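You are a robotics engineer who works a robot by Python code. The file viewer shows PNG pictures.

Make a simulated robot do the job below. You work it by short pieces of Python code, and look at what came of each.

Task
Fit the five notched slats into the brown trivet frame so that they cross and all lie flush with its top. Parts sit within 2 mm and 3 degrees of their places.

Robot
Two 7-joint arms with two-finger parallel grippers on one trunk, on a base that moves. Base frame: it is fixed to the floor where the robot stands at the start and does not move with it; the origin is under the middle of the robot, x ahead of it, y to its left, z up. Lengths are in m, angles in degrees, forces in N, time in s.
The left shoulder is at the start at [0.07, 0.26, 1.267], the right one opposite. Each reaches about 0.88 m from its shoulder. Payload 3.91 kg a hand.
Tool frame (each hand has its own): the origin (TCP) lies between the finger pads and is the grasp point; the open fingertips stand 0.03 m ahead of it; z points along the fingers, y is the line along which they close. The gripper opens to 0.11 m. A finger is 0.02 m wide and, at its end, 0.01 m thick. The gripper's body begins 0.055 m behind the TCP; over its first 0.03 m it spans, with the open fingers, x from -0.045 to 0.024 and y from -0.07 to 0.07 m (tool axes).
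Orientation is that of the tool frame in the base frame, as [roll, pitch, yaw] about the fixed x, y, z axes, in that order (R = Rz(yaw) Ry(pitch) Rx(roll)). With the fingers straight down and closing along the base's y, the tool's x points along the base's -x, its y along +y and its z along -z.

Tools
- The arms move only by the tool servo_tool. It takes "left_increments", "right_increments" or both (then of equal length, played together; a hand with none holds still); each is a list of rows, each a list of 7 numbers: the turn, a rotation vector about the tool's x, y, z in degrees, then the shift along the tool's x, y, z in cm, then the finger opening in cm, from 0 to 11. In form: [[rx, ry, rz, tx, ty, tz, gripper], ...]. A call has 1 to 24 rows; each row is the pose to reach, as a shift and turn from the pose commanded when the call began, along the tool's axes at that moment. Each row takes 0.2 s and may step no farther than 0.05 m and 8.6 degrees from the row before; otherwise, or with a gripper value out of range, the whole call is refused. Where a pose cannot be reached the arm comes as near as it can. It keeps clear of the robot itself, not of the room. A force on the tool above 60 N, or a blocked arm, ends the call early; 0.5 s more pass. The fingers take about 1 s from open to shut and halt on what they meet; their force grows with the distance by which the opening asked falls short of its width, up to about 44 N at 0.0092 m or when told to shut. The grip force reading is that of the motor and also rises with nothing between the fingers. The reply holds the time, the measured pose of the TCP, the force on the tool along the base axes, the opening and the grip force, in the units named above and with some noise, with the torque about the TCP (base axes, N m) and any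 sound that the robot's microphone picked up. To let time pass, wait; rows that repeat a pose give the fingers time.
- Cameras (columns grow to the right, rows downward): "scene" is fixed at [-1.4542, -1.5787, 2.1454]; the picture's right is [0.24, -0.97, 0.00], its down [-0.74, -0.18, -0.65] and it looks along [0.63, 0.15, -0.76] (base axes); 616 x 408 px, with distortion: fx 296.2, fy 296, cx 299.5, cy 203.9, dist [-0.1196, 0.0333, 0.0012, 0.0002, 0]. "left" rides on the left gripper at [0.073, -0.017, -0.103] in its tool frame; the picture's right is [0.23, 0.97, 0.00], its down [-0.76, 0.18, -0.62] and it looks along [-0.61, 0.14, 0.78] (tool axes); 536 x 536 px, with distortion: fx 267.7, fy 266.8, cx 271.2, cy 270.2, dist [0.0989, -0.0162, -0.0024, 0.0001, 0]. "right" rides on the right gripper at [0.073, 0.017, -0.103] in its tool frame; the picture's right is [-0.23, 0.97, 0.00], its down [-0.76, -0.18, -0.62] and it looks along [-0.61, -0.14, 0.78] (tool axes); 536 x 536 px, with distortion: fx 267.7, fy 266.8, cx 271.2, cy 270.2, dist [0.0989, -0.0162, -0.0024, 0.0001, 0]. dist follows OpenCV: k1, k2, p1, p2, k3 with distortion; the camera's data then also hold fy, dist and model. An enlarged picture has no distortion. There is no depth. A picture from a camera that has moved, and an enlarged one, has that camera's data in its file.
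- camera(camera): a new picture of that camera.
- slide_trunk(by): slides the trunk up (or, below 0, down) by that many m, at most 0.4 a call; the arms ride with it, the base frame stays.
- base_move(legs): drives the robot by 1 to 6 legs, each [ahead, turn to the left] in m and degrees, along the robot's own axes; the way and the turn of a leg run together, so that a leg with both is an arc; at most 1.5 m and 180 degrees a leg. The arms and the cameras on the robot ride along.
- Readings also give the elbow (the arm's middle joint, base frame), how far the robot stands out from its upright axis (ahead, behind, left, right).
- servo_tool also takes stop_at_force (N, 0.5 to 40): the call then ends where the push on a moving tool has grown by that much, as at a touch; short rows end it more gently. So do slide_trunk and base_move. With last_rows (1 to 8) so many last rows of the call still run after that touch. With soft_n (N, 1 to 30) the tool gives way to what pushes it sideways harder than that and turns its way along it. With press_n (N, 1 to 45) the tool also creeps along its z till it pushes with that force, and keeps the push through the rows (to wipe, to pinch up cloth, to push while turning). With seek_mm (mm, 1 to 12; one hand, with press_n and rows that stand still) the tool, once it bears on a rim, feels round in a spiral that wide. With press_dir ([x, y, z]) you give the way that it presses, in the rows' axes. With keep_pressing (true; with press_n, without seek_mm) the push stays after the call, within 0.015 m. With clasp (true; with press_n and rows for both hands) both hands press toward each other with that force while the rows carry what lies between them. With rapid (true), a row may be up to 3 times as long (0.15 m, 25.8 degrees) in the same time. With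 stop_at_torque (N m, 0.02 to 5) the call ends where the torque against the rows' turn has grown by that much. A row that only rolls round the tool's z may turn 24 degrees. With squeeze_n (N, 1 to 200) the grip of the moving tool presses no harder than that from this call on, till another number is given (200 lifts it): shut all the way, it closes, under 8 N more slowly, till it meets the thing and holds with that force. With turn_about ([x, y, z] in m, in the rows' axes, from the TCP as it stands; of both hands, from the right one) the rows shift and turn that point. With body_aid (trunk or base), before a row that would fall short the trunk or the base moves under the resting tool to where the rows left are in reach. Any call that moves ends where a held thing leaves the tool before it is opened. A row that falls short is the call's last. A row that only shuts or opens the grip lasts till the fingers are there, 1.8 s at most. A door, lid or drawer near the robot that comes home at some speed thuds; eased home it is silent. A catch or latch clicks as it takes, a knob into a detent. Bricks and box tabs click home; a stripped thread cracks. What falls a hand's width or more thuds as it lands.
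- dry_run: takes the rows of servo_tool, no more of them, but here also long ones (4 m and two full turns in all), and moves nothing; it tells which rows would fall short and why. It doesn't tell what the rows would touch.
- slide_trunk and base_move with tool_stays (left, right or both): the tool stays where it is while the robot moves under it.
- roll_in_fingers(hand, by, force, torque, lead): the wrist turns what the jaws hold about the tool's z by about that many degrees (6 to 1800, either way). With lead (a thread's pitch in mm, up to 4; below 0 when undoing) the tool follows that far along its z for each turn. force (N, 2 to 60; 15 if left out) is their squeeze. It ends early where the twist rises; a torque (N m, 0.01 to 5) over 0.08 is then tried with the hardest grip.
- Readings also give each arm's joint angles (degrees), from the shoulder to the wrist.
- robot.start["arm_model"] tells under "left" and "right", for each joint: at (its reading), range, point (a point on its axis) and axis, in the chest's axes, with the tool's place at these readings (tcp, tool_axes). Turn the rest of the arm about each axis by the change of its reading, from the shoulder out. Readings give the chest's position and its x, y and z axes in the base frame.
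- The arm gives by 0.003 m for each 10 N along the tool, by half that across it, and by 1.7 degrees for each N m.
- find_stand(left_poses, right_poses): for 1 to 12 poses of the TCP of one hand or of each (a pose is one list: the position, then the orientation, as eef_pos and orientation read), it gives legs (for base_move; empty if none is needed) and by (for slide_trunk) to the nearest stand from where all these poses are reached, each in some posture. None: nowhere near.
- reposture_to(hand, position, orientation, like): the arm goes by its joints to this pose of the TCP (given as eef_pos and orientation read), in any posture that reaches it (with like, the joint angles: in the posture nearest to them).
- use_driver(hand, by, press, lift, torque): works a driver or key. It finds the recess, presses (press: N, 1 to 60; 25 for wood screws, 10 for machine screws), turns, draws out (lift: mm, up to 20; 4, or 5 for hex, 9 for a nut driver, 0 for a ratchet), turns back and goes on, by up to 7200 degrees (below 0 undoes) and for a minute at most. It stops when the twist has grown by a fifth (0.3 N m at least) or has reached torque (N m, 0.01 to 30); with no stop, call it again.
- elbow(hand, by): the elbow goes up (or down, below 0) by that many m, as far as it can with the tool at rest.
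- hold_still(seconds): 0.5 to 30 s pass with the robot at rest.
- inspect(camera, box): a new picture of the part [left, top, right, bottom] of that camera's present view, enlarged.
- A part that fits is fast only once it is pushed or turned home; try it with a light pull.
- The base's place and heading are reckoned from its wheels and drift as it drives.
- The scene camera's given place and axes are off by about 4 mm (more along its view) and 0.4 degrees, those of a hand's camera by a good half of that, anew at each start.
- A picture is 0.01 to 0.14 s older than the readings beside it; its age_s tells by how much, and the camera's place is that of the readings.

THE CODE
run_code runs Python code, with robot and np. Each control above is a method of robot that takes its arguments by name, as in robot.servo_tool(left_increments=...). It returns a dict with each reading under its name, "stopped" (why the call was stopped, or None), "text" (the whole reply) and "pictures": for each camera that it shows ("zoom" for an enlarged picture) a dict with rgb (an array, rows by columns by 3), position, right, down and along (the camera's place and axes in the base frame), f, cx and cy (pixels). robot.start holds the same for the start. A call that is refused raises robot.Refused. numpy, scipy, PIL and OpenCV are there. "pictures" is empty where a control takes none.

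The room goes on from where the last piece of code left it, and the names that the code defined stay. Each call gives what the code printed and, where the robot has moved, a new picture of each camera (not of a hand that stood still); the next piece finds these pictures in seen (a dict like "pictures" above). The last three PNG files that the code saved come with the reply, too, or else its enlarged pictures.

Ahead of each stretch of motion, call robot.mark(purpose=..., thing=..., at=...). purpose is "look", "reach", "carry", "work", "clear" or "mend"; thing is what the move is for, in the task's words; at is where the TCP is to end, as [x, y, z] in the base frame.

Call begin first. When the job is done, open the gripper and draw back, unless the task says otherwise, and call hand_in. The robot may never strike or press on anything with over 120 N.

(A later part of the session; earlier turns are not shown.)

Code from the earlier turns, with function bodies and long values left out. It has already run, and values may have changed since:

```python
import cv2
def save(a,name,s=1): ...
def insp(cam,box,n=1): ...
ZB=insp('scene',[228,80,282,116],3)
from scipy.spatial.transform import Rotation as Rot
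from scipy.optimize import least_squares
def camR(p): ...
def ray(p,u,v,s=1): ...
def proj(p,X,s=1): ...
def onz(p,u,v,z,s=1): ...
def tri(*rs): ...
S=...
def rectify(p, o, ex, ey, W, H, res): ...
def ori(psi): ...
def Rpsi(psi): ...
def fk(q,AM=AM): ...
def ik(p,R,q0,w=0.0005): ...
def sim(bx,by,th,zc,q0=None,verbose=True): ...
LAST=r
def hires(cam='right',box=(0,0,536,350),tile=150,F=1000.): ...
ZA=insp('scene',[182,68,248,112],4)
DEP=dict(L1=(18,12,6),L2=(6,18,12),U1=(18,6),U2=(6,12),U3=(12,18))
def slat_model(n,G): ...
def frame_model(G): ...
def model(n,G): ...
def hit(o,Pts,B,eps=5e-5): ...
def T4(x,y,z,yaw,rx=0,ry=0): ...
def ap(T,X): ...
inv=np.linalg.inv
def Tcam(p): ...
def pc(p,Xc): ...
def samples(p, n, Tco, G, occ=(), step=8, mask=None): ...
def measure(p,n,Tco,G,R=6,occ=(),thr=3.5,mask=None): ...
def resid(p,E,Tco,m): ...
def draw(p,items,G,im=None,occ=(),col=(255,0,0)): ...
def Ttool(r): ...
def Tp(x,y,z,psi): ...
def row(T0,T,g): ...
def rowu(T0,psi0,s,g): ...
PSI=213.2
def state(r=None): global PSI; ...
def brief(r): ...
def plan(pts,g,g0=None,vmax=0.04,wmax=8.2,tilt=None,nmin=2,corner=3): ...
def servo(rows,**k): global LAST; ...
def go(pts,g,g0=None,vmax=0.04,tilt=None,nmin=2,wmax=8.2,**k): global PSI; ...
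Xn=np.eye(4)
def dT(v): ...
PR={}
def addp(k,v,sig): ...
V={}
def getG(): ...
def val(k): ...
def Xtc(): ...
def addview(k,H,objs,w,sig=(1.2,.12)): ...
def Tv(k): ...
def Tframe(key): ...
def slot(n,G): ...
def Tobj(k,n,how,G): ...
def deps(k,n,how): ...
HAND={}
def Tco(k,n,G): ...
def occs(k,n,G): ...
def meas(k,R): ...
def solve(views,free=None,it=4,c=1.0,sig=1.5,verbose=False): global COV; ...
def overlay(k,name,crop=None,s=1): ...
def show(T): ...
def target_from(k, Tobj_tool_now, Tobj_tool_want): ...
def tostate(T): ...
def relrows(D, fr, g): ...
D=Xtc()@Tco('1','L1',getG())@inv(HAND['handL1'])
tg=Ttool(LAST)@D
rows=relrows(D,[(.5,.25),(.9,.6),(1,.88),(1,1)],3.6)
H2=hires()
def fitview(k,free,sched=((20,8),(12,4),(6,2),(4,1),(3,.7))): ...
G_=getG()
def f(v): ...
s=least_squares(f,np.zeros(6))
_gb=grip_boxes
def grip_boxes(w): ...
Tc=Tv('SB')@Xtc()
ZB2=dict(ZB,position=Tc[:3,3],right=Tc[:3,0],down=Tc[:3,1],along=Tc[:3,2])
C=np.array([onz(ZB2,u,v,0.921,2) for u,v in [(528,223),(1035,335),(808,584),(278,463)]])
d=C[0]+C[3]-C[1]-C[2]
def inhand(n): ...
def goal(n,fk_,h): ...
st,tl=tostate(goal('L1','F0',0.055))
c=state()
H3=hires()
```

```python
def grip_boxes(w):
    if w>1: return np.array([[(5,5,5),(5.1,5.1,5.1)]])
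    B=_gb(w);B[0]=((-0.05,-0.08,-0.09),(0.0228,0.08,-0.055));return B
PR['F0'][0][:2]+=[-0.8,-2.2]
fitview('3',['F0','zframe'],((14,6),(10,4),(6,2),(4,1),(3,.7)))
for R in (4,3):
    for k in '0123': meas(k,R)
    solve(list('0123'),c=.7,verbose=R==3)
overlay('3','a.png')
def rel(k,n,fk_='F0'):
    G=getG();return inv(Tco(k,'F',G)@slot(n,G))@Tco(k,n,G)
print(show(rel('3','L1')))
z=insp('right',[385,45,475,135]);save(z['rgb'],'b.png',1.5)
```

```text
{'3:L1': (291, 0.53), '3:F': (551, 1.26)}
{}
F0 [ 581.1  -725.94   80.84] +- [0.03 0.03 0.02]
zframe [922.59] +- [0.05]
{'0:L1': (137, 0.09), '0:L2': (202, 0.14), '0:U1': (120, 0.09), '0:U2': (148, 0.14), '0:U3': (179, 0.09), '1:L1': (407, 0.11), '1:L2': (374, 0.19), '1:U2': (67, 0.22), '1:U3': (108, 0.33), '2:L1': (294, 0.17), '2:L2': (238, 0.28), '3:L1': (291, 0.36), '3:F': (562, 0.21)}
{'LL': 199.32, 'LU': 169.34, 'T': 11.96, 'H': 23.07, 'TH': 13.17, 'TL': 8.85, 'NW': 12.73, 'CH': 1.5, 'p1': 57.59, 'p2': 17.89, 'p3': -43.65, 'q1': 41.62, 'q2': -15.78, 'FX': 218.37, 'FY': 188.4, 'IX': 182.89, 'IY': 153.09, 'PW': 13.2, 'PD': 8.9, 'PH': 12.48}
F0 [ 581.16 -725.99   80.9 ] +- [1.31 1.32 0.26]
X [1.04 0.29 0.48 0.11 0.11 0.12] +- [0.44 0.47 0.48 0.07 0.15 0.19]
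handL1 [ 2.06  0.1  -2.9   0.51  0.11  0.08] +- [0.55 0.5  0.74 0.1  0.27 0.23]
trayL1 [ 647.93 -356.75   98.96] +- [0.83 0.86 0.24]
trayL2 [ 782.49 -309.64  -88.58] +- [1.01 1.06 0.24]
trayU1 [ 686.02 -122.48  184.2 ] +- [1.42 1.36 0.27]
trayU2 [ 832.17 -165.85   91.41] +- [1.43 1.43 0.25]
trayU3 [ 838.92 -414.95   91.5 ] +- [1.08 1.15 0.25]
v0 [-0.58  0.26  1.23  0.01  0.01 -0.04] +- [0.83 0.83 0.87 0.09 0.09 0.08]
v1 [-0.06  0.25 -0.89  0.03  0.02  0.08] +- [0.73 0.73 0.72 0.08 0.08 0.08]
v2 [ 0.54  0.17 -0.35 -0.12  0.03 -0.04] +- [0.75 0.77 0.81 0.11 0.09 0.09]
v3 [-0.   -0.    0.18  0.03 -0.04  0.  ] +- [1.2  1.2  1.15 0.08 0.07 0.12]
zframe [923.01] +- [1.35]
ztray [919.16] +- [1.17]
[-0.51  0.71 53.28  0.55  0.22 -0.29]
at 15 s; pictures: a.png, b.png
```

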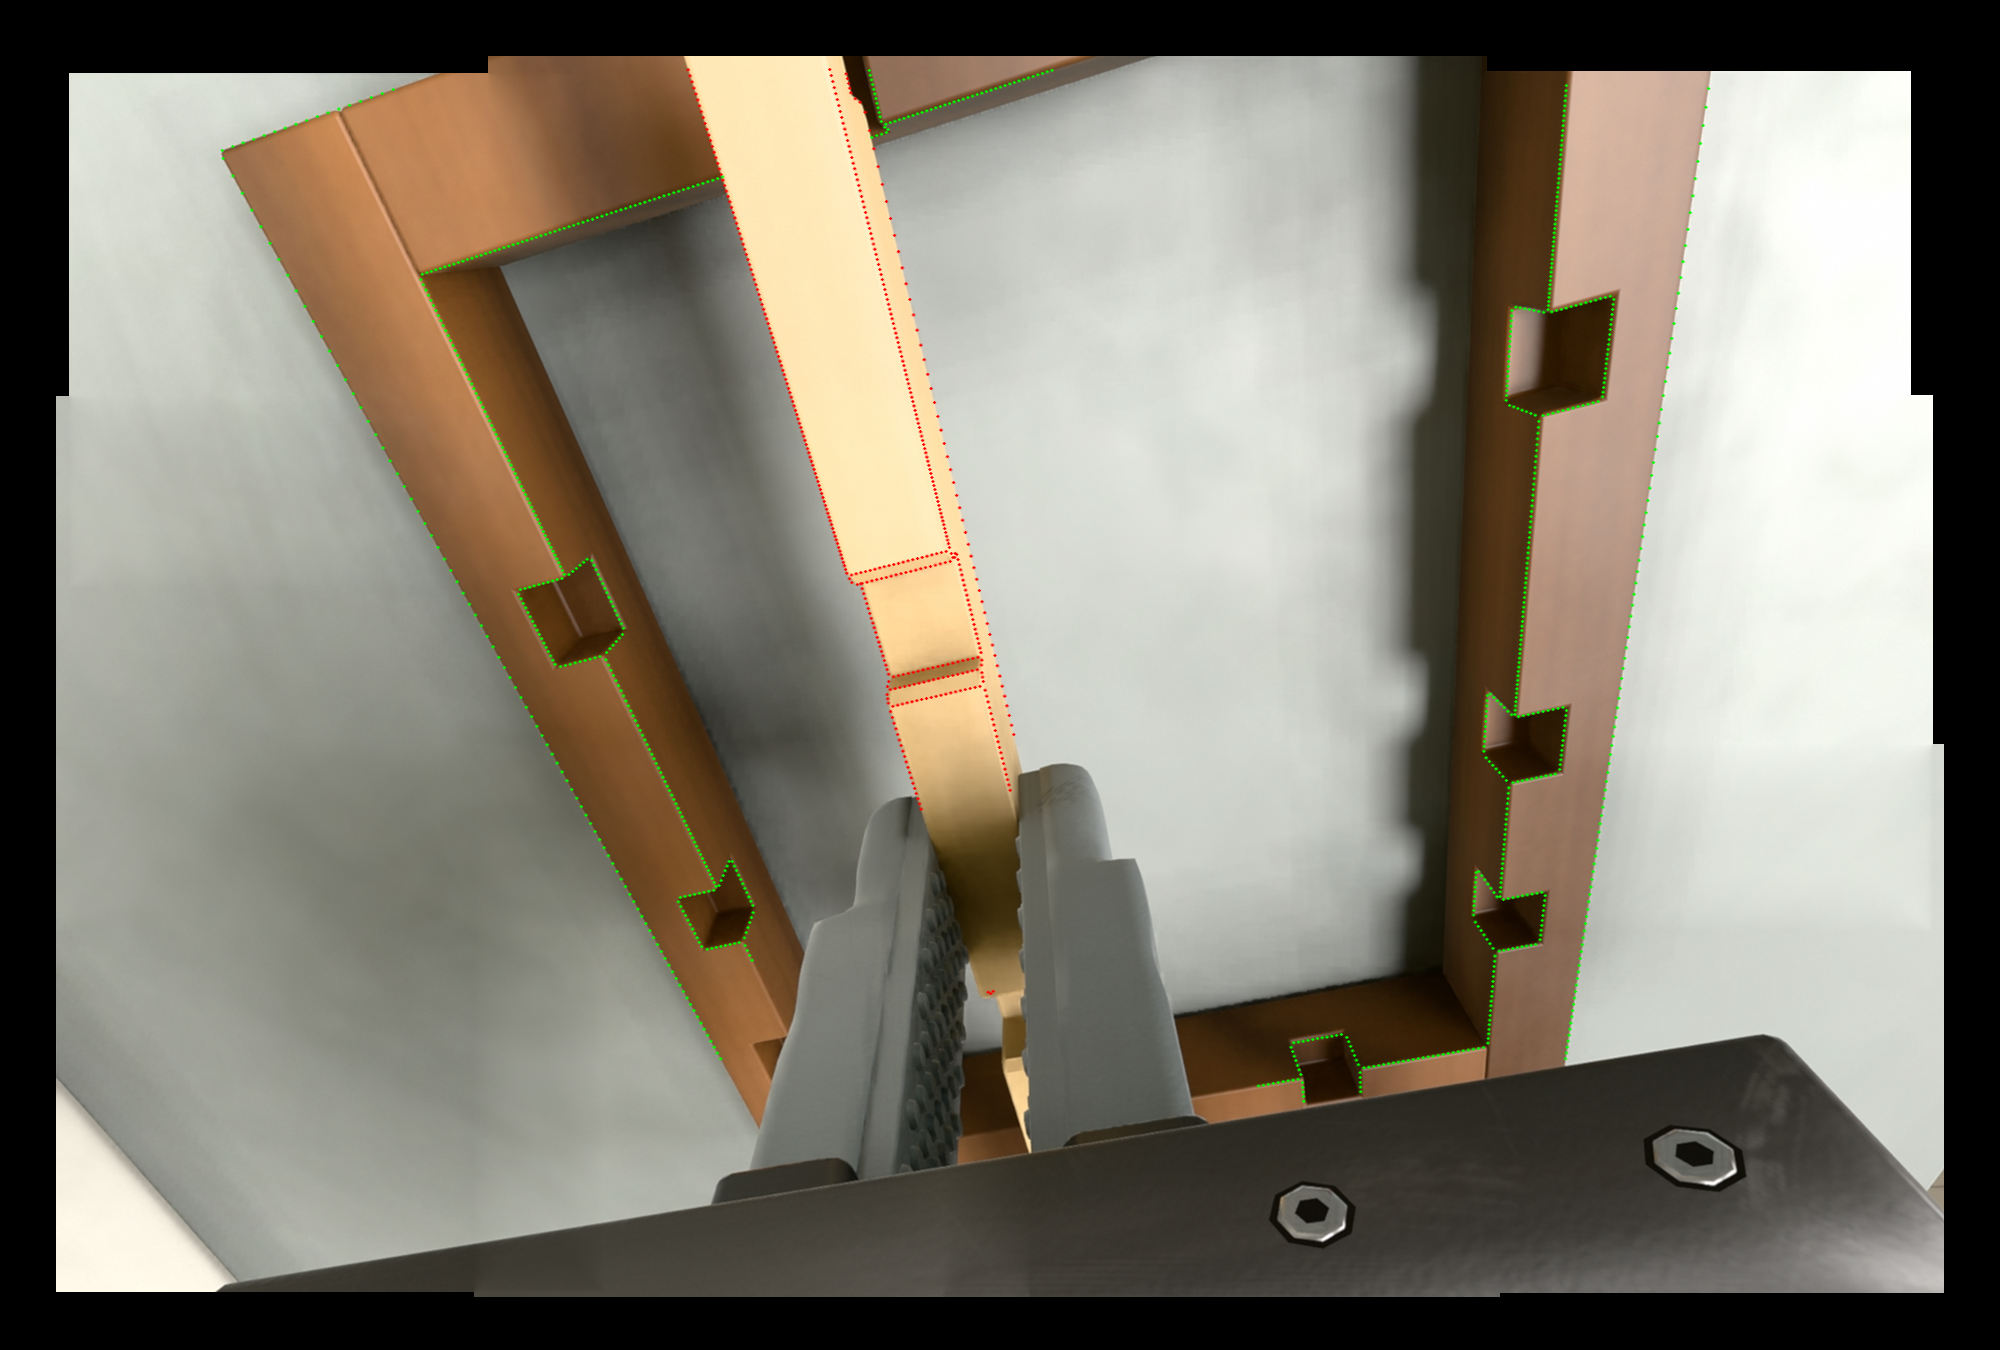

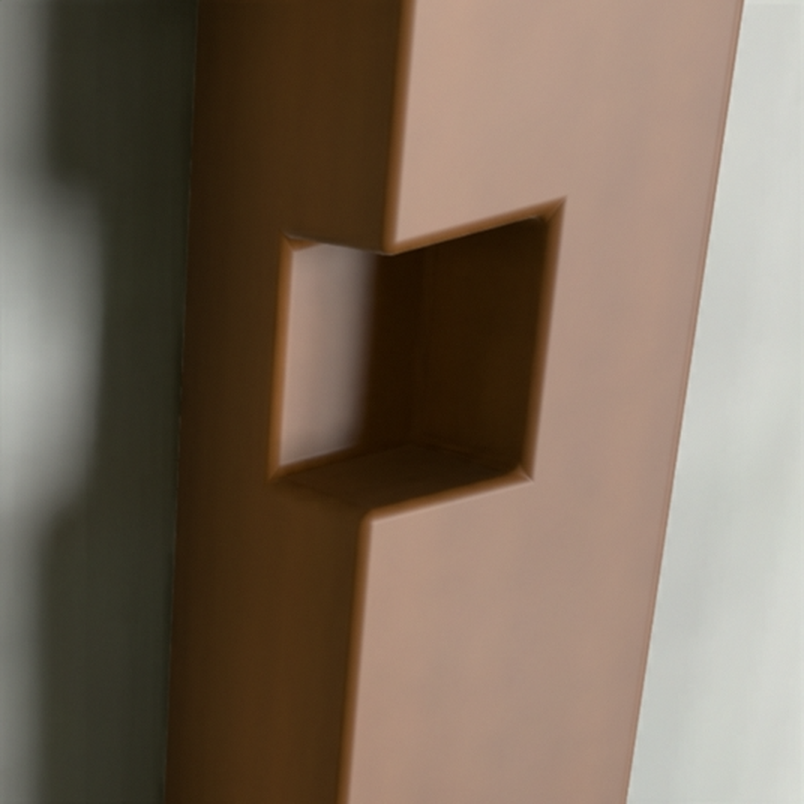

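```python
HAND['handaL1']=HAND['handL1'];addp('handaL1',np.zeros(6),PR['handL1'][2]);PR['handaL1'][0][:]=val('handL1');V['2']['objs']['L1']='handa'
solve(list('0123'),c=.7)
print(val('handL1'),show(rel('3','L1')))
def Dto(k,n,h,keeproll=True,off=(0,0,0)):
    r=rel(k,n);e=show(r)
    want=T4(off[0]/1e3,off[1]/1e3,h,off[2],e[3]*(1 if keeproll else 0.0),0)
    return inhand(n)@inv(r)@want@inv(inhand(n))
D=Dto('3','L1',0.0275);print(show(D))
servo(relrows(D,[(.6,.35),(1,.7),(1,.92),(1,1)],0))
NV=3
def look(objs,free,sched=((14,6),(10,4),(6,2),(4,1),(3,.7))):
    global NV
    NV+=1;k=str(NV);H=hires();H['tool']=Ttool(LAST);H['read']=LAST;del H['tiles']
    addview(k,H,dict(objs),LAST['right_width']);fitview(k,['v'+k]+free,sched)
    print('view',k,'tool by vision - reading',show(inv(H['tool'])@Tv(k)));return k
k=look({'L1':'hand','F':'F0'},[]);print(show(rel(k,'L1')));overlay(k,'a.png',s=.7)
```

```text
[ 2.085   0.0358 -3.0513  0.4826 -0.0584  0.0972] [-0.43  0.62 52.95  0.55  0.05 -0.24]
[-0.47 -0.68 25.45  0.   -0.05 -0.24]
t 15.8 stop None pos [0.5968, -0.7339, 0.9662] ori [179.8, 0.0, -98.9] F [0.6, 0.3, 0.5] M [-0.01, 0.0, -0.01] w 0.0108 44.2 q [29.6, 119.4, -99.8, 88.7, -23.8, 26.7, 25.8] chest [0.1433, -0.0981, 1.2666]
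  > right joints allow a turn about the tool's z of: [170.0, -230.0]
{'4:L1': (283, 0.23), '4:F': (592, 0.58)}
{}
v4 [-0.91 -0.69  0.65 -0.03 -0.15  0.02] +- [0.04 0.08 0.03 0.05 0.03 0.01]
view 4 tool by vision - reading [ 2.27 -0.11 -0.86 -0.03 -0.28  0.07]
[-0.38 -0.95 27.87  0.71 -0.34  0.26]
at 16 s; pictures: scene, right, a.png
```

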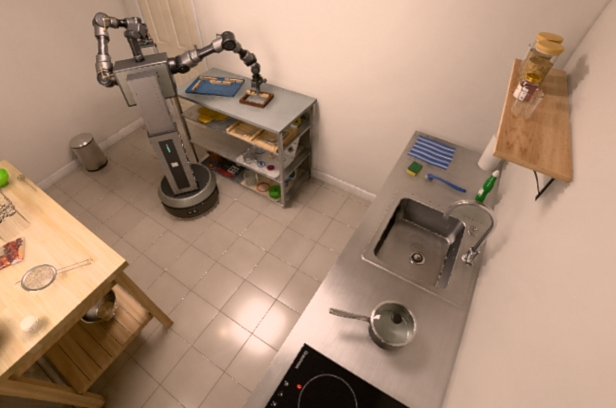

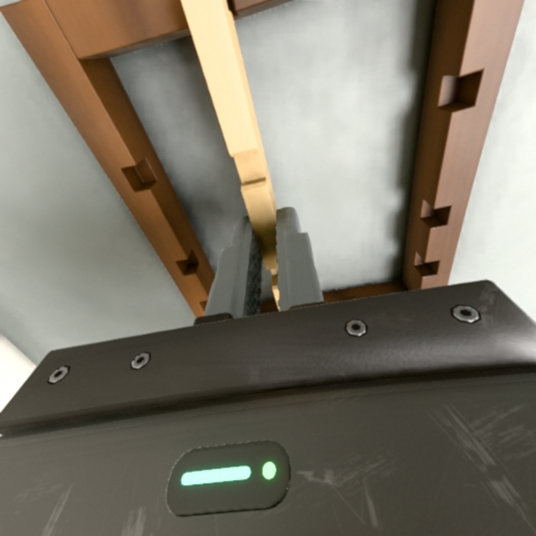

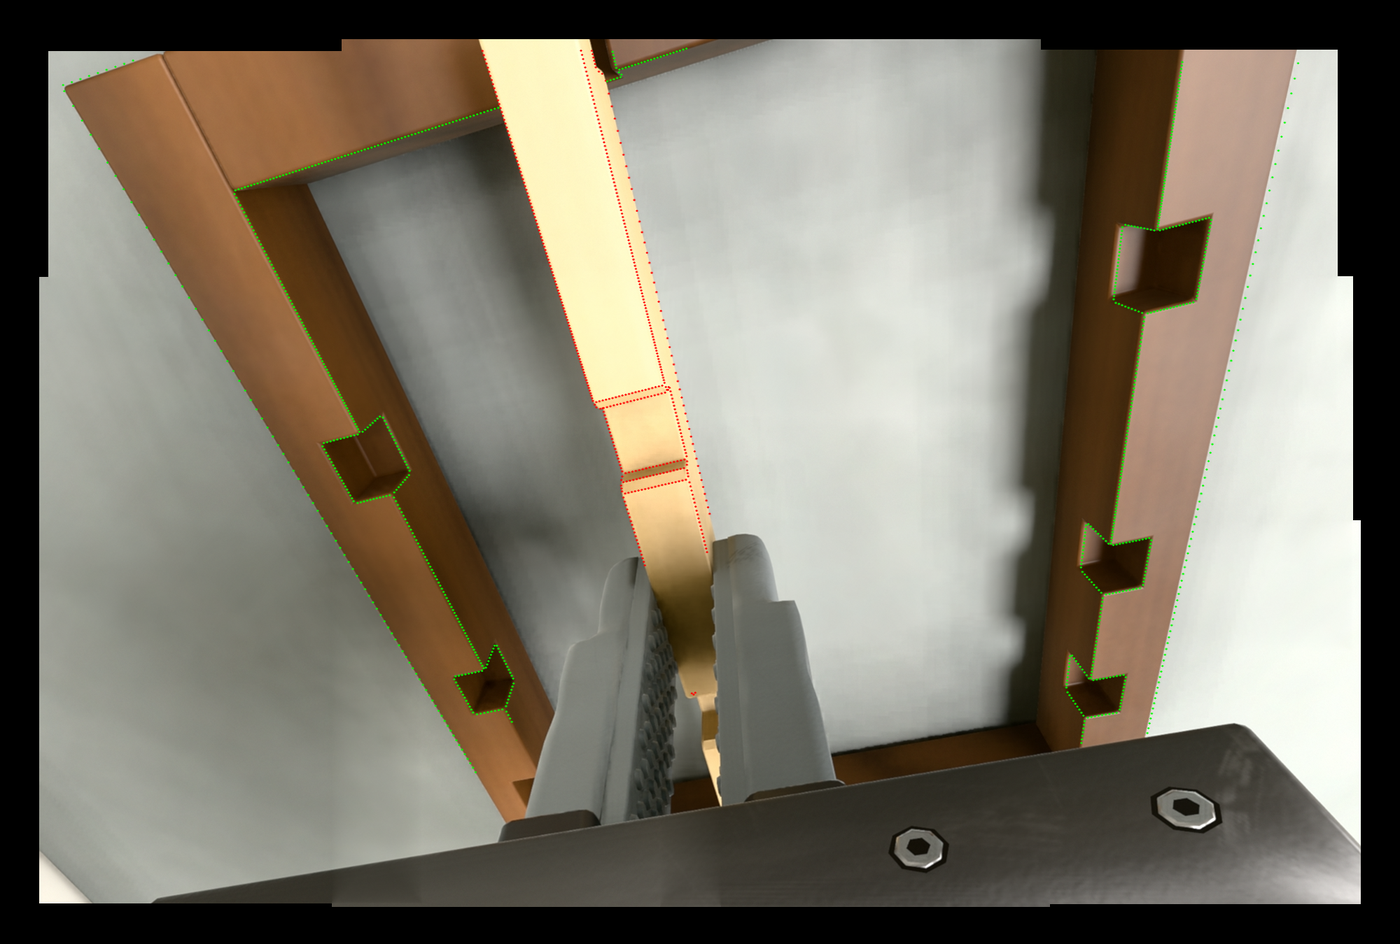

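```python
for k in V: 
    if 'sd' in V[k]['H']: print(k,V[k]['H']['sd'])
k=look({'L1':'hand','F':'F0'},[]);print(show(rel(k,'L1')),V[k]['H']['position'],V['4']['H']['position'])
for R in (4,3):
    for k in '35': meas(k,R)
    solve(list('01235'),c=.7,verbose=R==3)
print(show(rel('3','L1')),show(rel('5','L1')))
z=insp('right',[170,0,260,90]);save(z['rgb'],'b.png',1.5)
z=insp('scene',[228,72,288,116],3);save(z['rgb'],'c.png',2)
```

```text
0 (array([0., 0., 0.]), array([0., 0., 0.]))
1 (array([0., 0., 0.]), array([0., 0., 0.]))
2 (array([0., 0., 0.]), array([0., 0., 0.]))
3 (array([0., 0., 0.]), array([0., 0., 0.]))
4 (array([0., 0., 0.]), array([0., 0., 0.]))
{'5:L1': (283, 0.2), '5:F': (593, 0.54)}
{}
v5 [-0.92 -0.68  0.64 -0.02 -0.16  0.01] +- [0.04 0.08 0.03 0.05 0.03 0.01]
view 5 tool by vision - reading [ 2.25 -0.09 -0.86 -0.02 -0.29  0.06]
[-0.36 -0.93 27.87  0.7  -0.34  0.26] [ 0.5679 -0.8067  1.0701] [ 0.5679 -0.8067  1.0701]
{'0:L1': (137, 0.11), '0:L2': (202, 0.15), '0:U1': (120, 0.13), '0:U2': (148, 0.15), '0:U3': (179, 0.08), '1:L1': (407, 0.13), '1:L2': (374, 0.19), '1:U2': (67, 0.22), '1:U3': (108, 0.33), '2:L1': (294, 0.08), '2:L2': (238, 0.27), '3:L1': (288, 0.23), '3:F': (665, 0.58), '5:L1': (286, 0.13), '5:F': (601, 0.49)}
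{'LL': 199.41, 'LU': 169.36, 'T': 11.96, 'H': 23.12, 'TH': 13.2, 'TL': 8.89, 'NW': 12.74, 'CH': 1.52, 'p1': 57.62, 'p2': 17.85, 'p3': -43.69, 'q1': 41.56, 'q2': -16.03, 'FX': 217.97, 'FY': 188.1, 'IX': 182.81, 'IY': 153.31, 'PW': 13.24, 'PD': 8.98, 'PH': 13.12}
F0 [ 580.17 -726.21   80.82] +- [0.96 1.   0.21]
X [0.91 0.33 0.42 0.1  0.2  0.24] +- [0.41 0.47 0.48 0.06 0.13 0.16]
handL1 [ 2.27  0.18 -3.19  0.61  0.11  0.06] +- [0.54 0.44 0.72 0.09 0.27 0.2 ]
handaL1 [ 2.12  0.23 -2.63  0.67  0.16  0.02] +- [0.54 0.44 0.74 0.1  0.3  0.2 ]
trayL1 [ 647.79 -356.48   98.91] +- [0.8  0.85 0.21]
trayL2 [ 782.43 -309.48  -88.66] +- [0.97 1.01 0.21]
trayU1 [ 686.02 -121.98  184.14] +- [1.27 1.33 0.25]
trayU2 [ 832.33 -165.62   91.33] +- [1.31 1.36 0.22]
trayU3 [ 838.7  -414.79   91.42] +- [1.06 1.08 0.22]
v0 [-0.49 -0.02  1.25  0.07  0.05 -0.04] +- [0.81 0.82 0.87 0.09 0.09 0.08]
v1 [-0.17  0.25 -0.76  0.15  0.01  0.08] +- [0.73 0.73 0.72 0.07 0.07 0.08]
v2 [ 0.37  0.2  -0.5  -0.1   0.02 -0.05] +- [0.75 0.76 0.81 0.11 0.09 0.09]
v3 [ 0.43  0.15  0.06 -0.13  0.01 -0.02] +- [0.85 0.85 0.83 0.07 0.07 0.09]
v5 [-0.43 -0.15  0.17 -0.12 -0.08  0.02] +- [0.85 0.85 0.83 0.07 0.07 0.09]
zframe [923.59] +- [1.08]
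ztray [919.05] +- [1.15]
[-0.36  0.29 52.53  0.81  0.27 -0.2 ] [-0.36 -0.91 27.78  0.92 -0.11  0.26]
at 16 s; pictures: b.png, c.png
```

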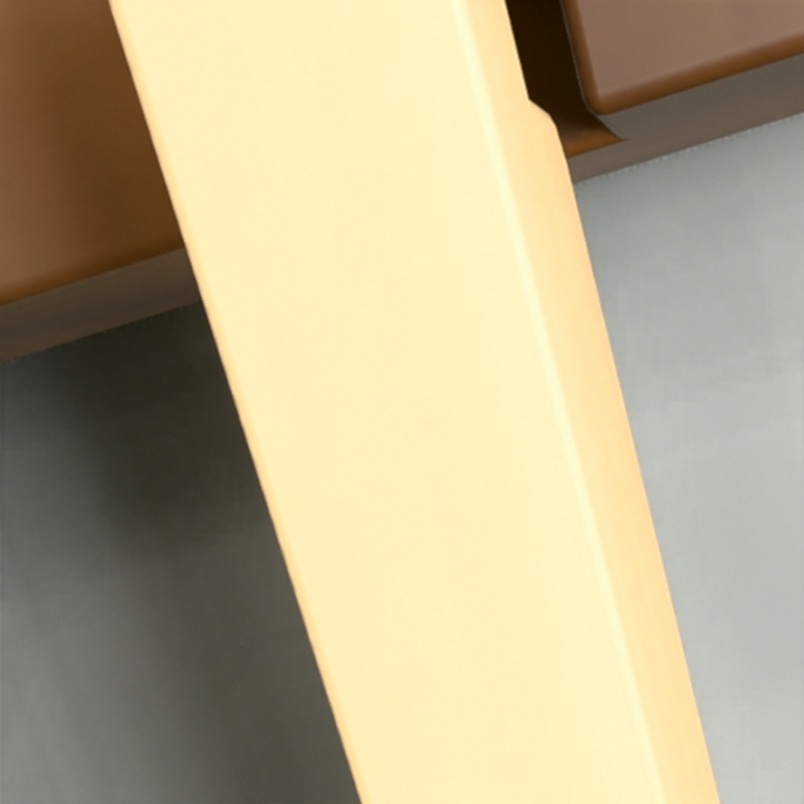

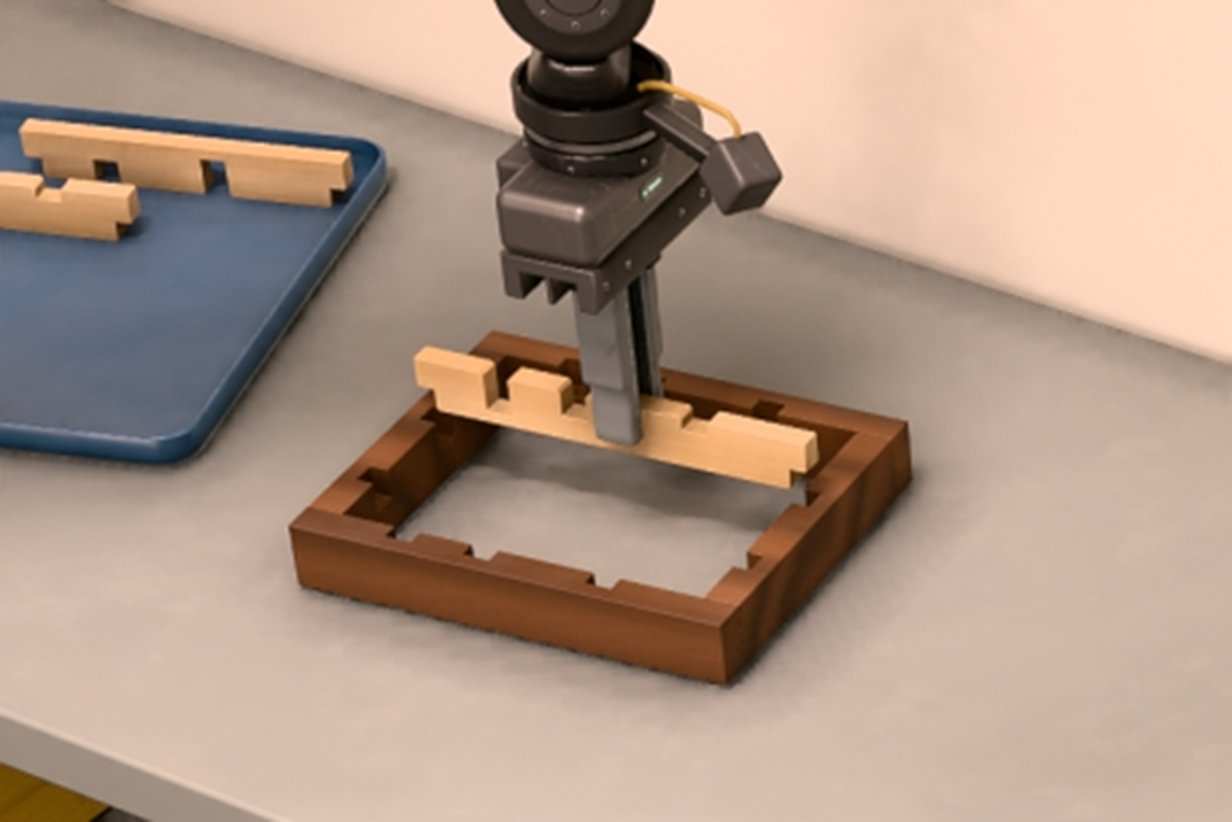

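```python
_fm=frame_model
def frame_model(G):
    E,B=_fm(G);x,y,H=G['IX']/2,G['IY']/2,G['FH'];o=[(x,y,-H),(-x,y,-H),(-x,-y,-H),(x,-y,-H)]
    return np.concatenate([E,np.array([(o[i],o[(i+1)%4]) for i in range(4)])]),B
def depth(p,uv,B,T):
    Ti=inv(T);o=Ti[:3,3];d=np.c_[(uv-[p['cx'],p['cy']])/p['f'],np.ones(len(uv))]@Ti[:3,:3].T;d=np.where(abs(d)<1e-12,1e-12,d)
    t1=(B[None,:,0]-o)/d[:,None];t2=(B[None,:,1]-o)/d[:,None];tn=np.minimum(t1,t2).max(2);tf=np.maximum(t1,t2).min(2)
    return np.where((tn<tf)&(tf>0),tn,9).min(1)
_me=measure
def measure(p,n,T,G,R=6,occ=(),thr=3.5,mask=None):
    m=_me(p,n,T,G,R,occ,thr,mask)
    if len(m['idx'])==0: m['wt']=m['ss'];return m
    E,B=model(n,G);X=E[m['idx'],0]*(1-m['ss'][:,None])+E[m['idx'],1]*m['ss'][:,None];uv=pc(p,ap(T,X))
    sil=abs(depth(p,uv+.05*m['nr'],B,T)-depth(p,uv-.05*m['nr'],B,T))>0.002
    m['wt']=np.where(sil,1,0.3 if R<=6 else 1)
    if n=='F': m['wt']=np.where(X[:,2]<-G['FH']+1e-5,0.5,m['wt'])
    return m
_re=resid
def resid(p,E,T,m): return _re(p,E,T,m)*m.get('wt',1)
for R in (8,6,4,3):
    for k in '01235': meas(k,R if k in '35' else 3)
    solve(list('01235'),c=1 if R>4 else .5,verbose=R==3)
print(show(rel('3','L1')),show(rel('5','L1')))
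def resmap(k,name,s=1):
    G=getG();im=V[k]['H']['rgb'].copy()
    for n,m in V[k]['m'].items():
        if not len(m['idx']): continue
        r=_re(V[k]['H'],model(n,G)[0],Tco(k,n,G),m)
        for uv,nr,rr,w in zip(m['uv'],m['nr'],r,m['wt']):
            cv2.line(im,tuple(uv.round().astype(int)),tuple((uv+nr*rr*10).round().astype(int)),(0,255,0) if w==1 else (0,100,255),2)
    save(im,name,s)
resmap('5','a.png',.8);resmap('3','b.png',.8)
```

```text
{'0:L1': (136, 0.08), '0:L2': (204, 0.09), '0:U1': (116, 0.07), '0:U2': (148, 0.11), '0:U3': (179, 0.06), '1:L1': (406, 0.07), '1:L2': (373, 0.1), '1:U2': (67, 0.13), '1:U3': (109, 0.21), '2:L1': (295, 0.04), '2:L2': (242, 0.15), '3:L1': (287, 0.13), '3:F': (921, 0.16), '5:L1': (286, 0.11), '5:F': (882, 0.2)}
{'LL': 199.3, 'LU': 169.37, 'T': 11.93, 'H': 23.17, 'TH': 13.28, 'TL': 8.91, 'NW': 12.76, 'CH': 1.5, 'p1': 57.6, 'p2': 17.84, 'p3': -43.63, 'q1': 41.59, 'q2': -15.59, 'FX': 217.9, 'FY': 187.98, 'IX': 182.59, 'IY': 153.58, 'FH': 29.83, 'PW': 13.01, 'PD': 9.04, 'PH': 13.47}
F0 [ 580.65 -726.47   80.88] +- [0.96 1.01 0.21]
X [0.97 0.29 0.42 0.08 0.12 0.17] +- [0.41 0.47 0.48 0.07 0.13 0.16]
handL1 [ 2.06  0.07 -3.    0.41  0.32  0.03] +- [0.55 0.44 0.87 0.13 0.36 0.2 ]
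handaL1 [ 1.92  0.16 -2.02  0.54 -0.13  0.06] +- [0.55 0.45 0.9  0.15 0.41 0.2 ]
trayL1 [ 648.08 -356.6    98.92] +- [0.81 0.86 0.21]
trayL2 [ 782.69 -309.57  -88.64] +- [0.99 1.02 0.22]
trayU1 [ 686.3  -122.28  184.21] +- [1.29 1.36 0.27]
trayU2 [ 832.54 -165.6    91.37] +- [1.34 1.39 0.23]
trayU3 [ 839.01 -414.89   91.43] +- [1.08 1.09 0.23]
v0 [-0.46  0.16  1.25  0.02 -0.   -0.04] +- [0.83 0.83 0.88 0.09 0.09 0.08]
v1 [-0.09  0.14 -0.87  0.08  0.01  0.08] +- [0.74 0.74 0.73 0.08 0.08 0.08]
v2 [ 0.43  0.22 -0.39 -0.04  0.06 -0.03] +- [0.77 0.78 0.82 0.12 0.1  0.1 ]
v3 [ 0.47  0.16  0.12 -0.07 -0.02 -0.01] +- [0.85 0.85 0.83 0.08 0.07 0.09]
v5 [-0.47 -0.17  0.11 -0.08 -0.04  0.01] +- [0.85 0.85 0.83 0.07 0.07 0.09]
zframe [923.56] +- [1.08]
ztray [919.34] +- [1.17]
[-0.43  0.26 52.69  0.55  0.45 -0.31] [-0.38 -0.96 28.06  0.69  0.15  0.19]
at 16 s; pictures: a.png, b.png
```

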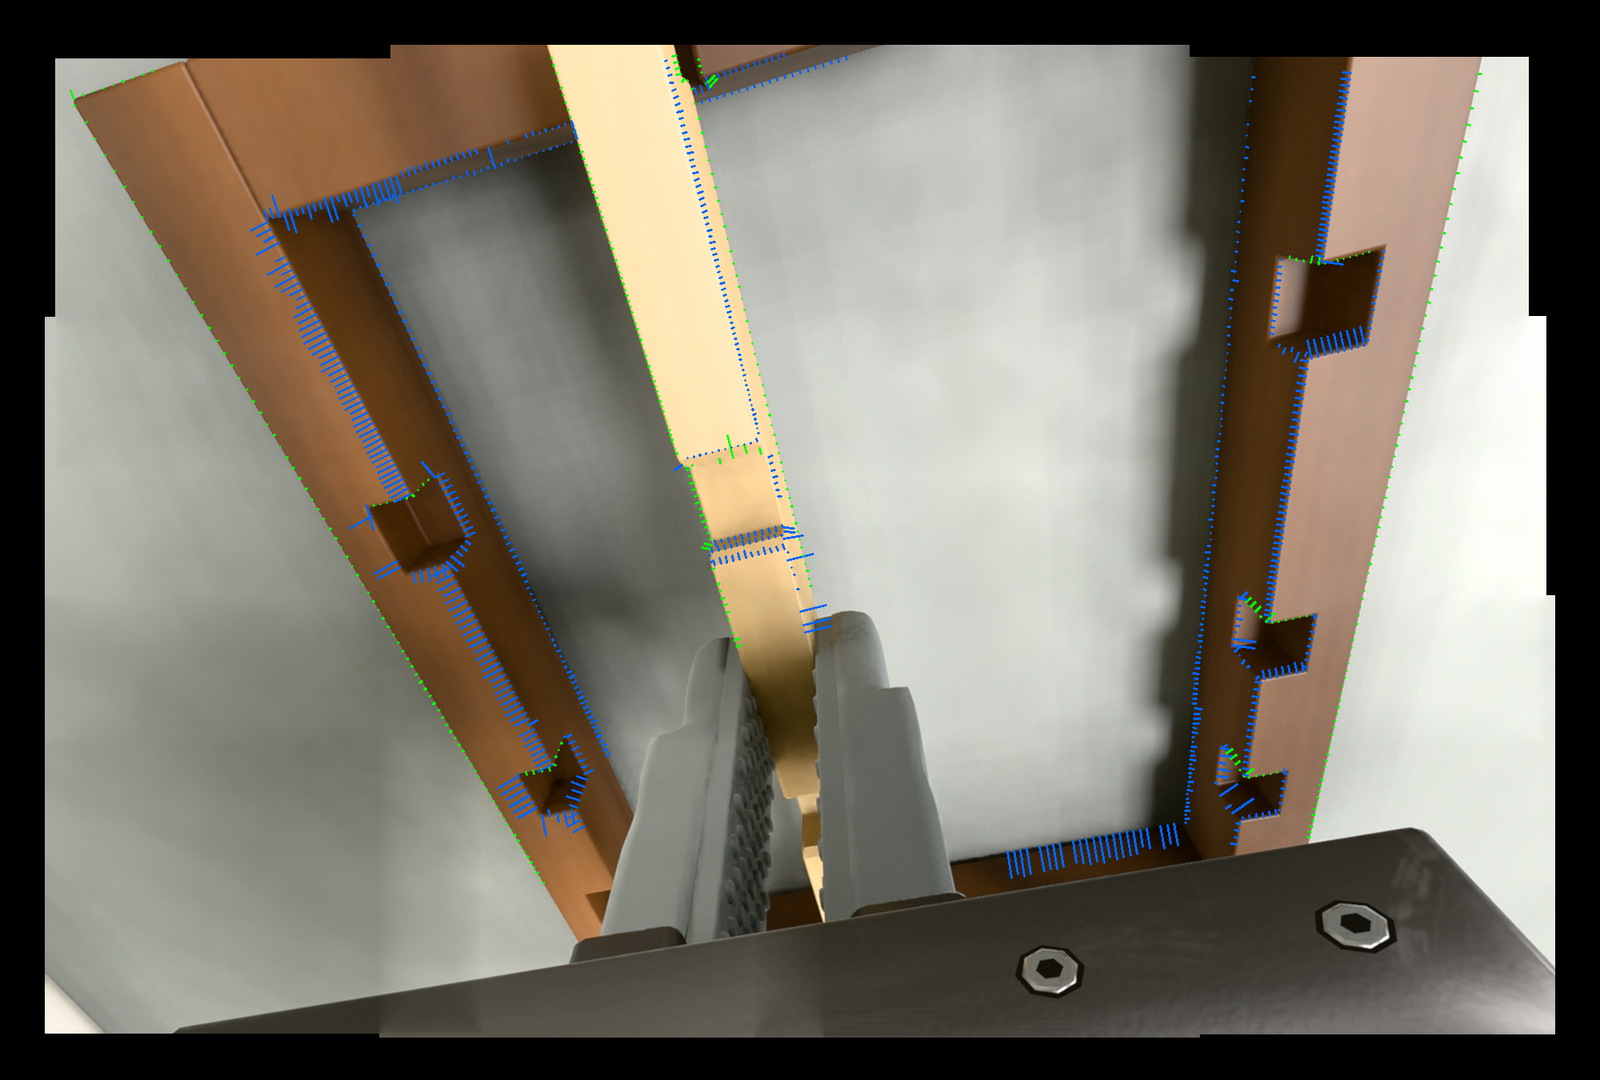

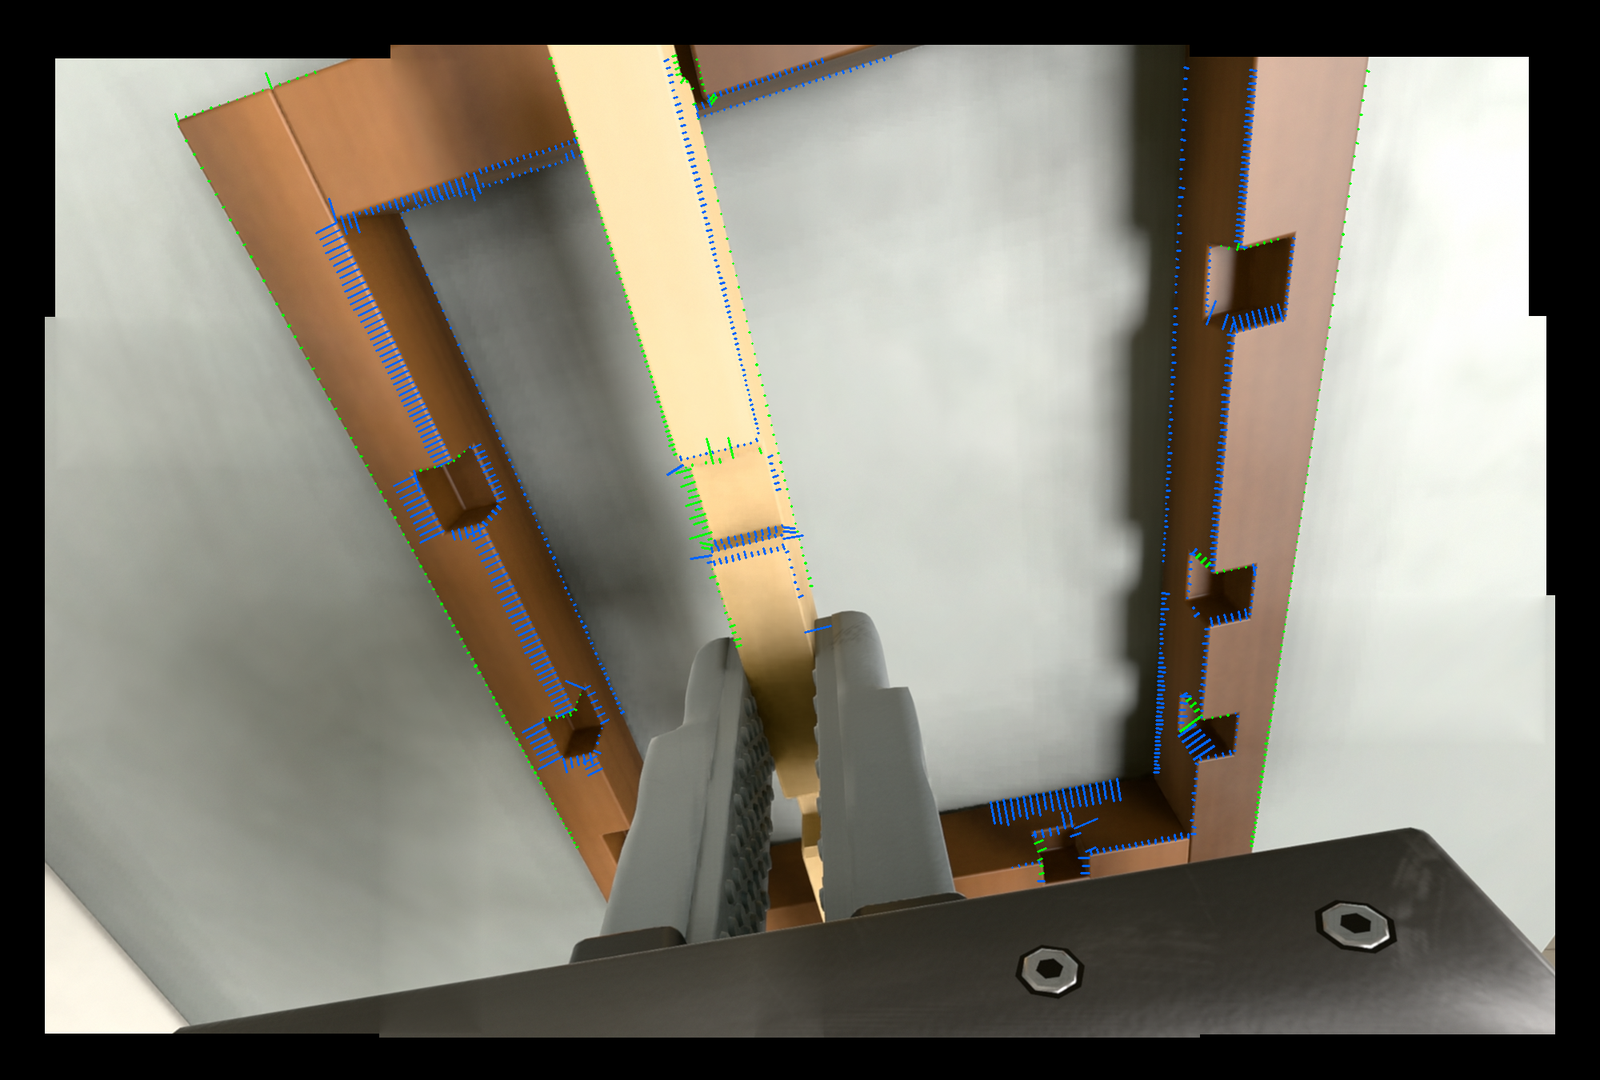

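```python
def Dto(k,n,h,off=(0,0,0),roll=0.3,pitch=0):
    r=rel(k,n);want=T4(off[0]/1e3,off[1]/1e3,h,off[2],roll,pitch)
    return inhand(n)@inv(r)@want@inv(inhand(n))
D=Dto('5','L1',0.0158,off=(0,-0.2,0),roll=0.4);print(show(D))
servo(relrows(D,[(.7,.35),(1,.7),(1,1)],0),stop_at_force=4)
k=look({'L1':'hand','F':'F0'},[]);print(show(rel(k,'L1')));overlay(k,'a.png',s=.7)
```

```text
[-0.3   0.81 12.28  0.29 -0.15  0.19]
t 16.8 stop None pos [0.596, -0.7334, 0.9543] ori [-179.8, 0.3, -99.4] F [0.0, -0.3, -0.2] M [0.0, -0.02, 0.01] w 0.0108 44.2 q [31.0, 118.2, -101.6, 88.2, -22.6, 25.8, 26.4] chest [0.1431, -0.0981, 1.2666]
  > right joints allow a turn about the tool's z of: [170.0, -230.0]
{'6:L1': (290, 0.14), '6:F': (820, 0.27)}
{}
v6 [ 0.91  0.74 -0.61 -0.09  0.03  0.02] +- [0.03 0.08 0.03 0.05 0.03 0.02]
view 6 tool by vision - reading [ 2.61 -0.36 -1.43 -0.03 -0.17  0.02]
[ 0.16 -1.03 16.22  0.24 -0.15 -0.28]
at 17 s; pictures: scene, right, a.png
```

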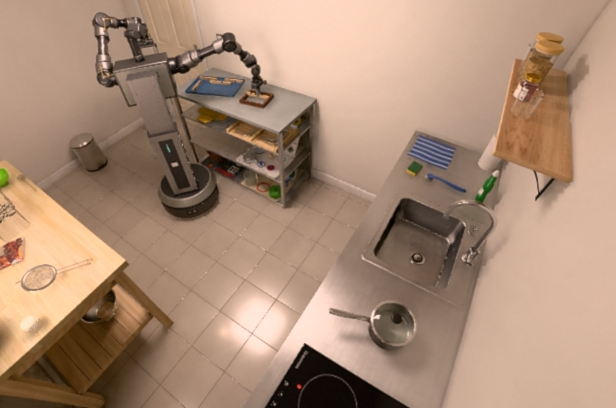

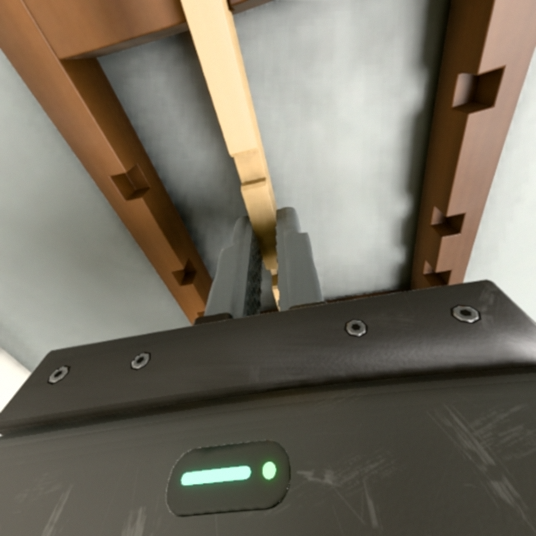

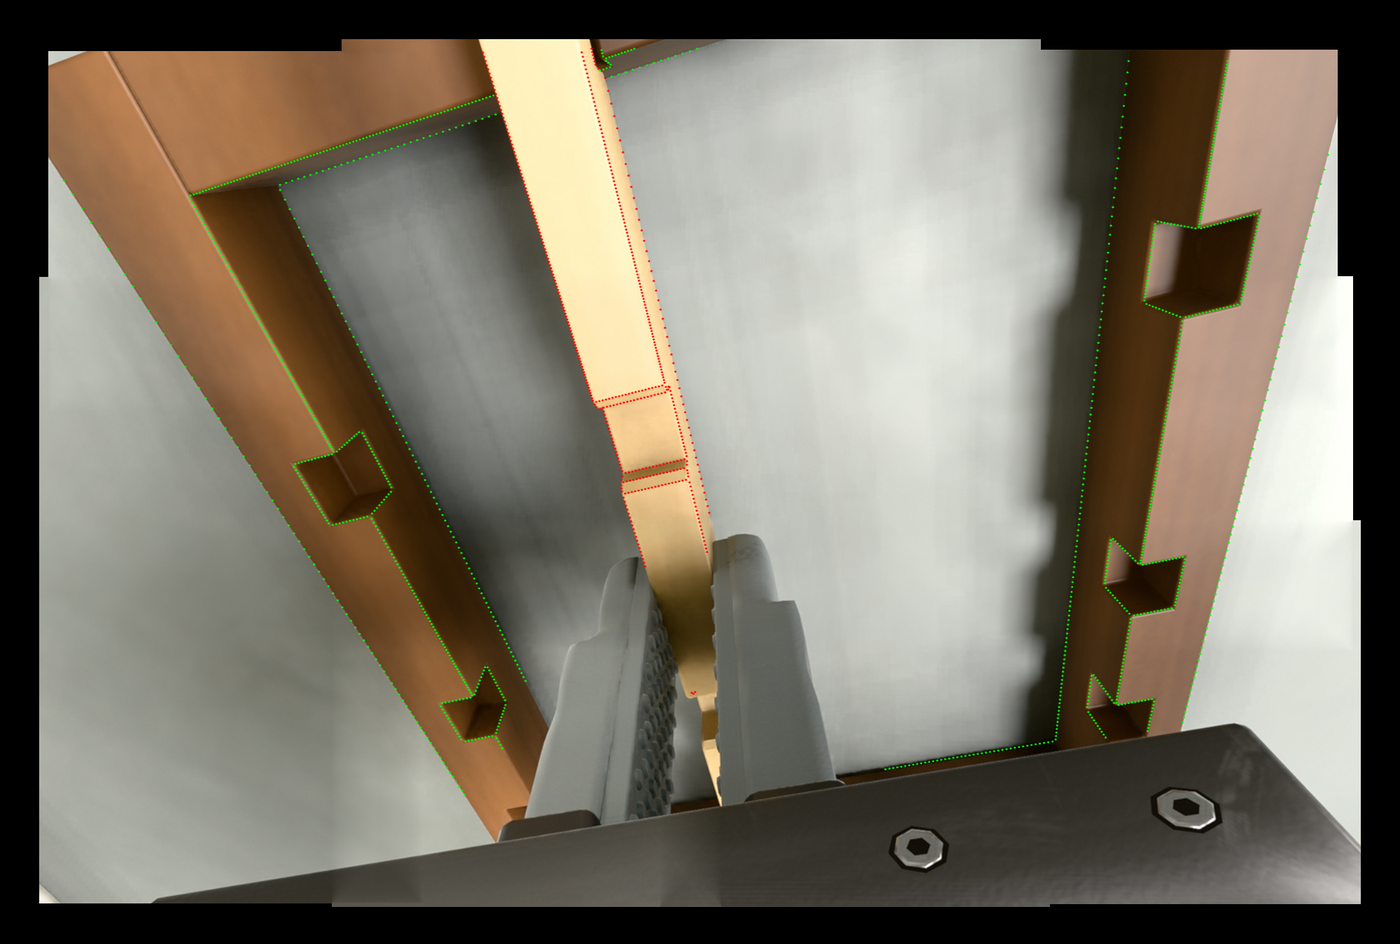

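```python
for R in (4,3):
    meas('6',R);solve(list('012356'),c=.5)
print(show(rel('6','L1')),val('Gq2'),val('GPW'))
D=Dto('6','L1',0.0145,off=(0,-0.25,-0.1),roll=show(rel('6','L1'))[3],pitch=show(rel('6','L1'))[4]);print(show(D))
servo(relrows(D,[(1,1)],0),stop_at_force=4)
k=look({'L1':'hand','F':'F0'},[]);print(show(rel(k,'L1')))
z=insp('right',[170,0,260,90]);save(z['rgb'],'b.png',1)
```

```text
[ 0.19 -1.03 16.15  0.25 -0.13 -0.28] [-15.604] [13.0115]
[ 0.21  0.77  1.65 -0.   -0.   -0.18]
t 17.3 stop None pos [0.596, -0.7333, 0.9547] ori [-179.8, 0.4, -99.1] F [0.0, -0.3, 0.3] M [-0.02, 0.01, 0.02] w 0.0108 43.9 q [31.1, 118.2, -101.9, 88.4, -22.3, 25.5, 26.1] chest [0.1432, -0.098, 1.2666]
  > right joints allow a turn about the tool's z of: [170.0, -230.0]
{'7:L1': (292, 0.11), '7:F': (821, 0.26)}
{}
v7 [-0.93  0.68 -0.19 -0.05 -0.02  0.09] +- [0.03 0.08 0.03 0.05 0.03 0.02]
view 7 tool by vision - reading [ 1.98  0.41  0.61 -0.01 -0.02 -0.03]
[ 0.62  0.01 14.69  0.26 -0.07  0.06]
at 17 s; pictures: scene, b.png
```

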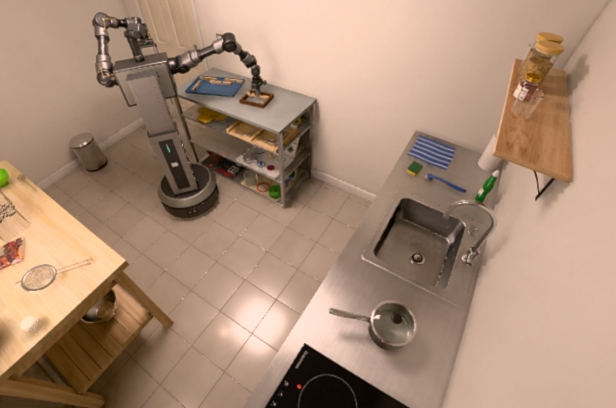

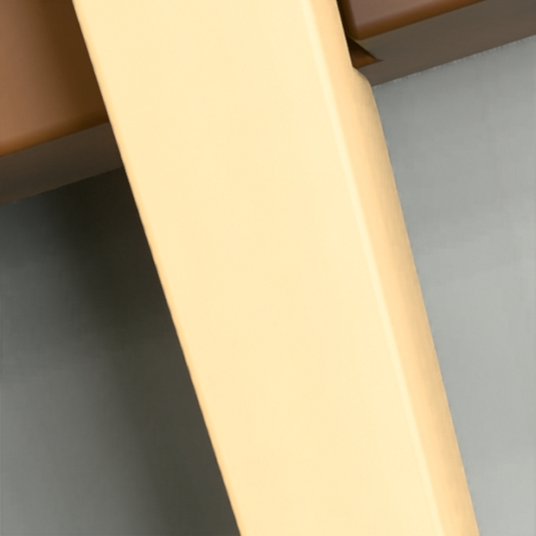

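```python
robot.mark(purpose='carry',thing='first long slat',at=list(state()[:3]-[0,0,0.015]))
servo([[0,0,0,0.05,0,z,0] for z in (0.07,0.25,0.5,0.8,1.1,1.35,1.55,1.65)],stop_at_force=5)
k=look({'L1':'hand','F':'F0'},['handL1']);print(show(rel(k,'L1')))
z=insp('scene',[228,72,288,116],3);save(z['rgb'],'c.png',2)
```

```text
t 18.7 stop stopped in row 5 (right hand): the force on the tool changed by as much as was asked; the commanded pose now lies on the row's line, as far along as the tool got pos [0.5956, -0.7332, 0.9509] ori [-179.9, 0.2, -98.9] F [0.8, 0.1, -0.1] M [-0.02, -0.01, -0.04] w 0.0108 44.0 q [31.2, 117.7, -102.3, 88.2, -22.1, 25.3, 26.1] chest [0.1435, -0.0978, 1.2665]
  > right joints allow a turn about the tool's z of: [170.0, -230.0]
  > stopped in row 5 (right hand): the force on the tool changed by as much as was asked; the commanded pose now lies on the row's line, as far along as the tool got
{'8:L1': (294, 0.06), '8:F': (800, 0.25)}
{}
v8 [-1.09  0.06 -0.42 -0.06  0.04 -0.08] +- [0.03 0.07 0.03 0.05 0.03 0.02]
handL1 [ 2.02  0.13 -2.77  0.34 -0.07  0.1 ] +- [0.12 0.12 0.63 0.13 0.39 0.07]
view 8 tool by vision - reading [ 1.95 -0.27  0.35  0.05 -0.18 -0.01]
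[ 0.6  -0.19 11.45  0.19 -0.45  0.32]
at 19 s; pictures: scene, right, c.png
```

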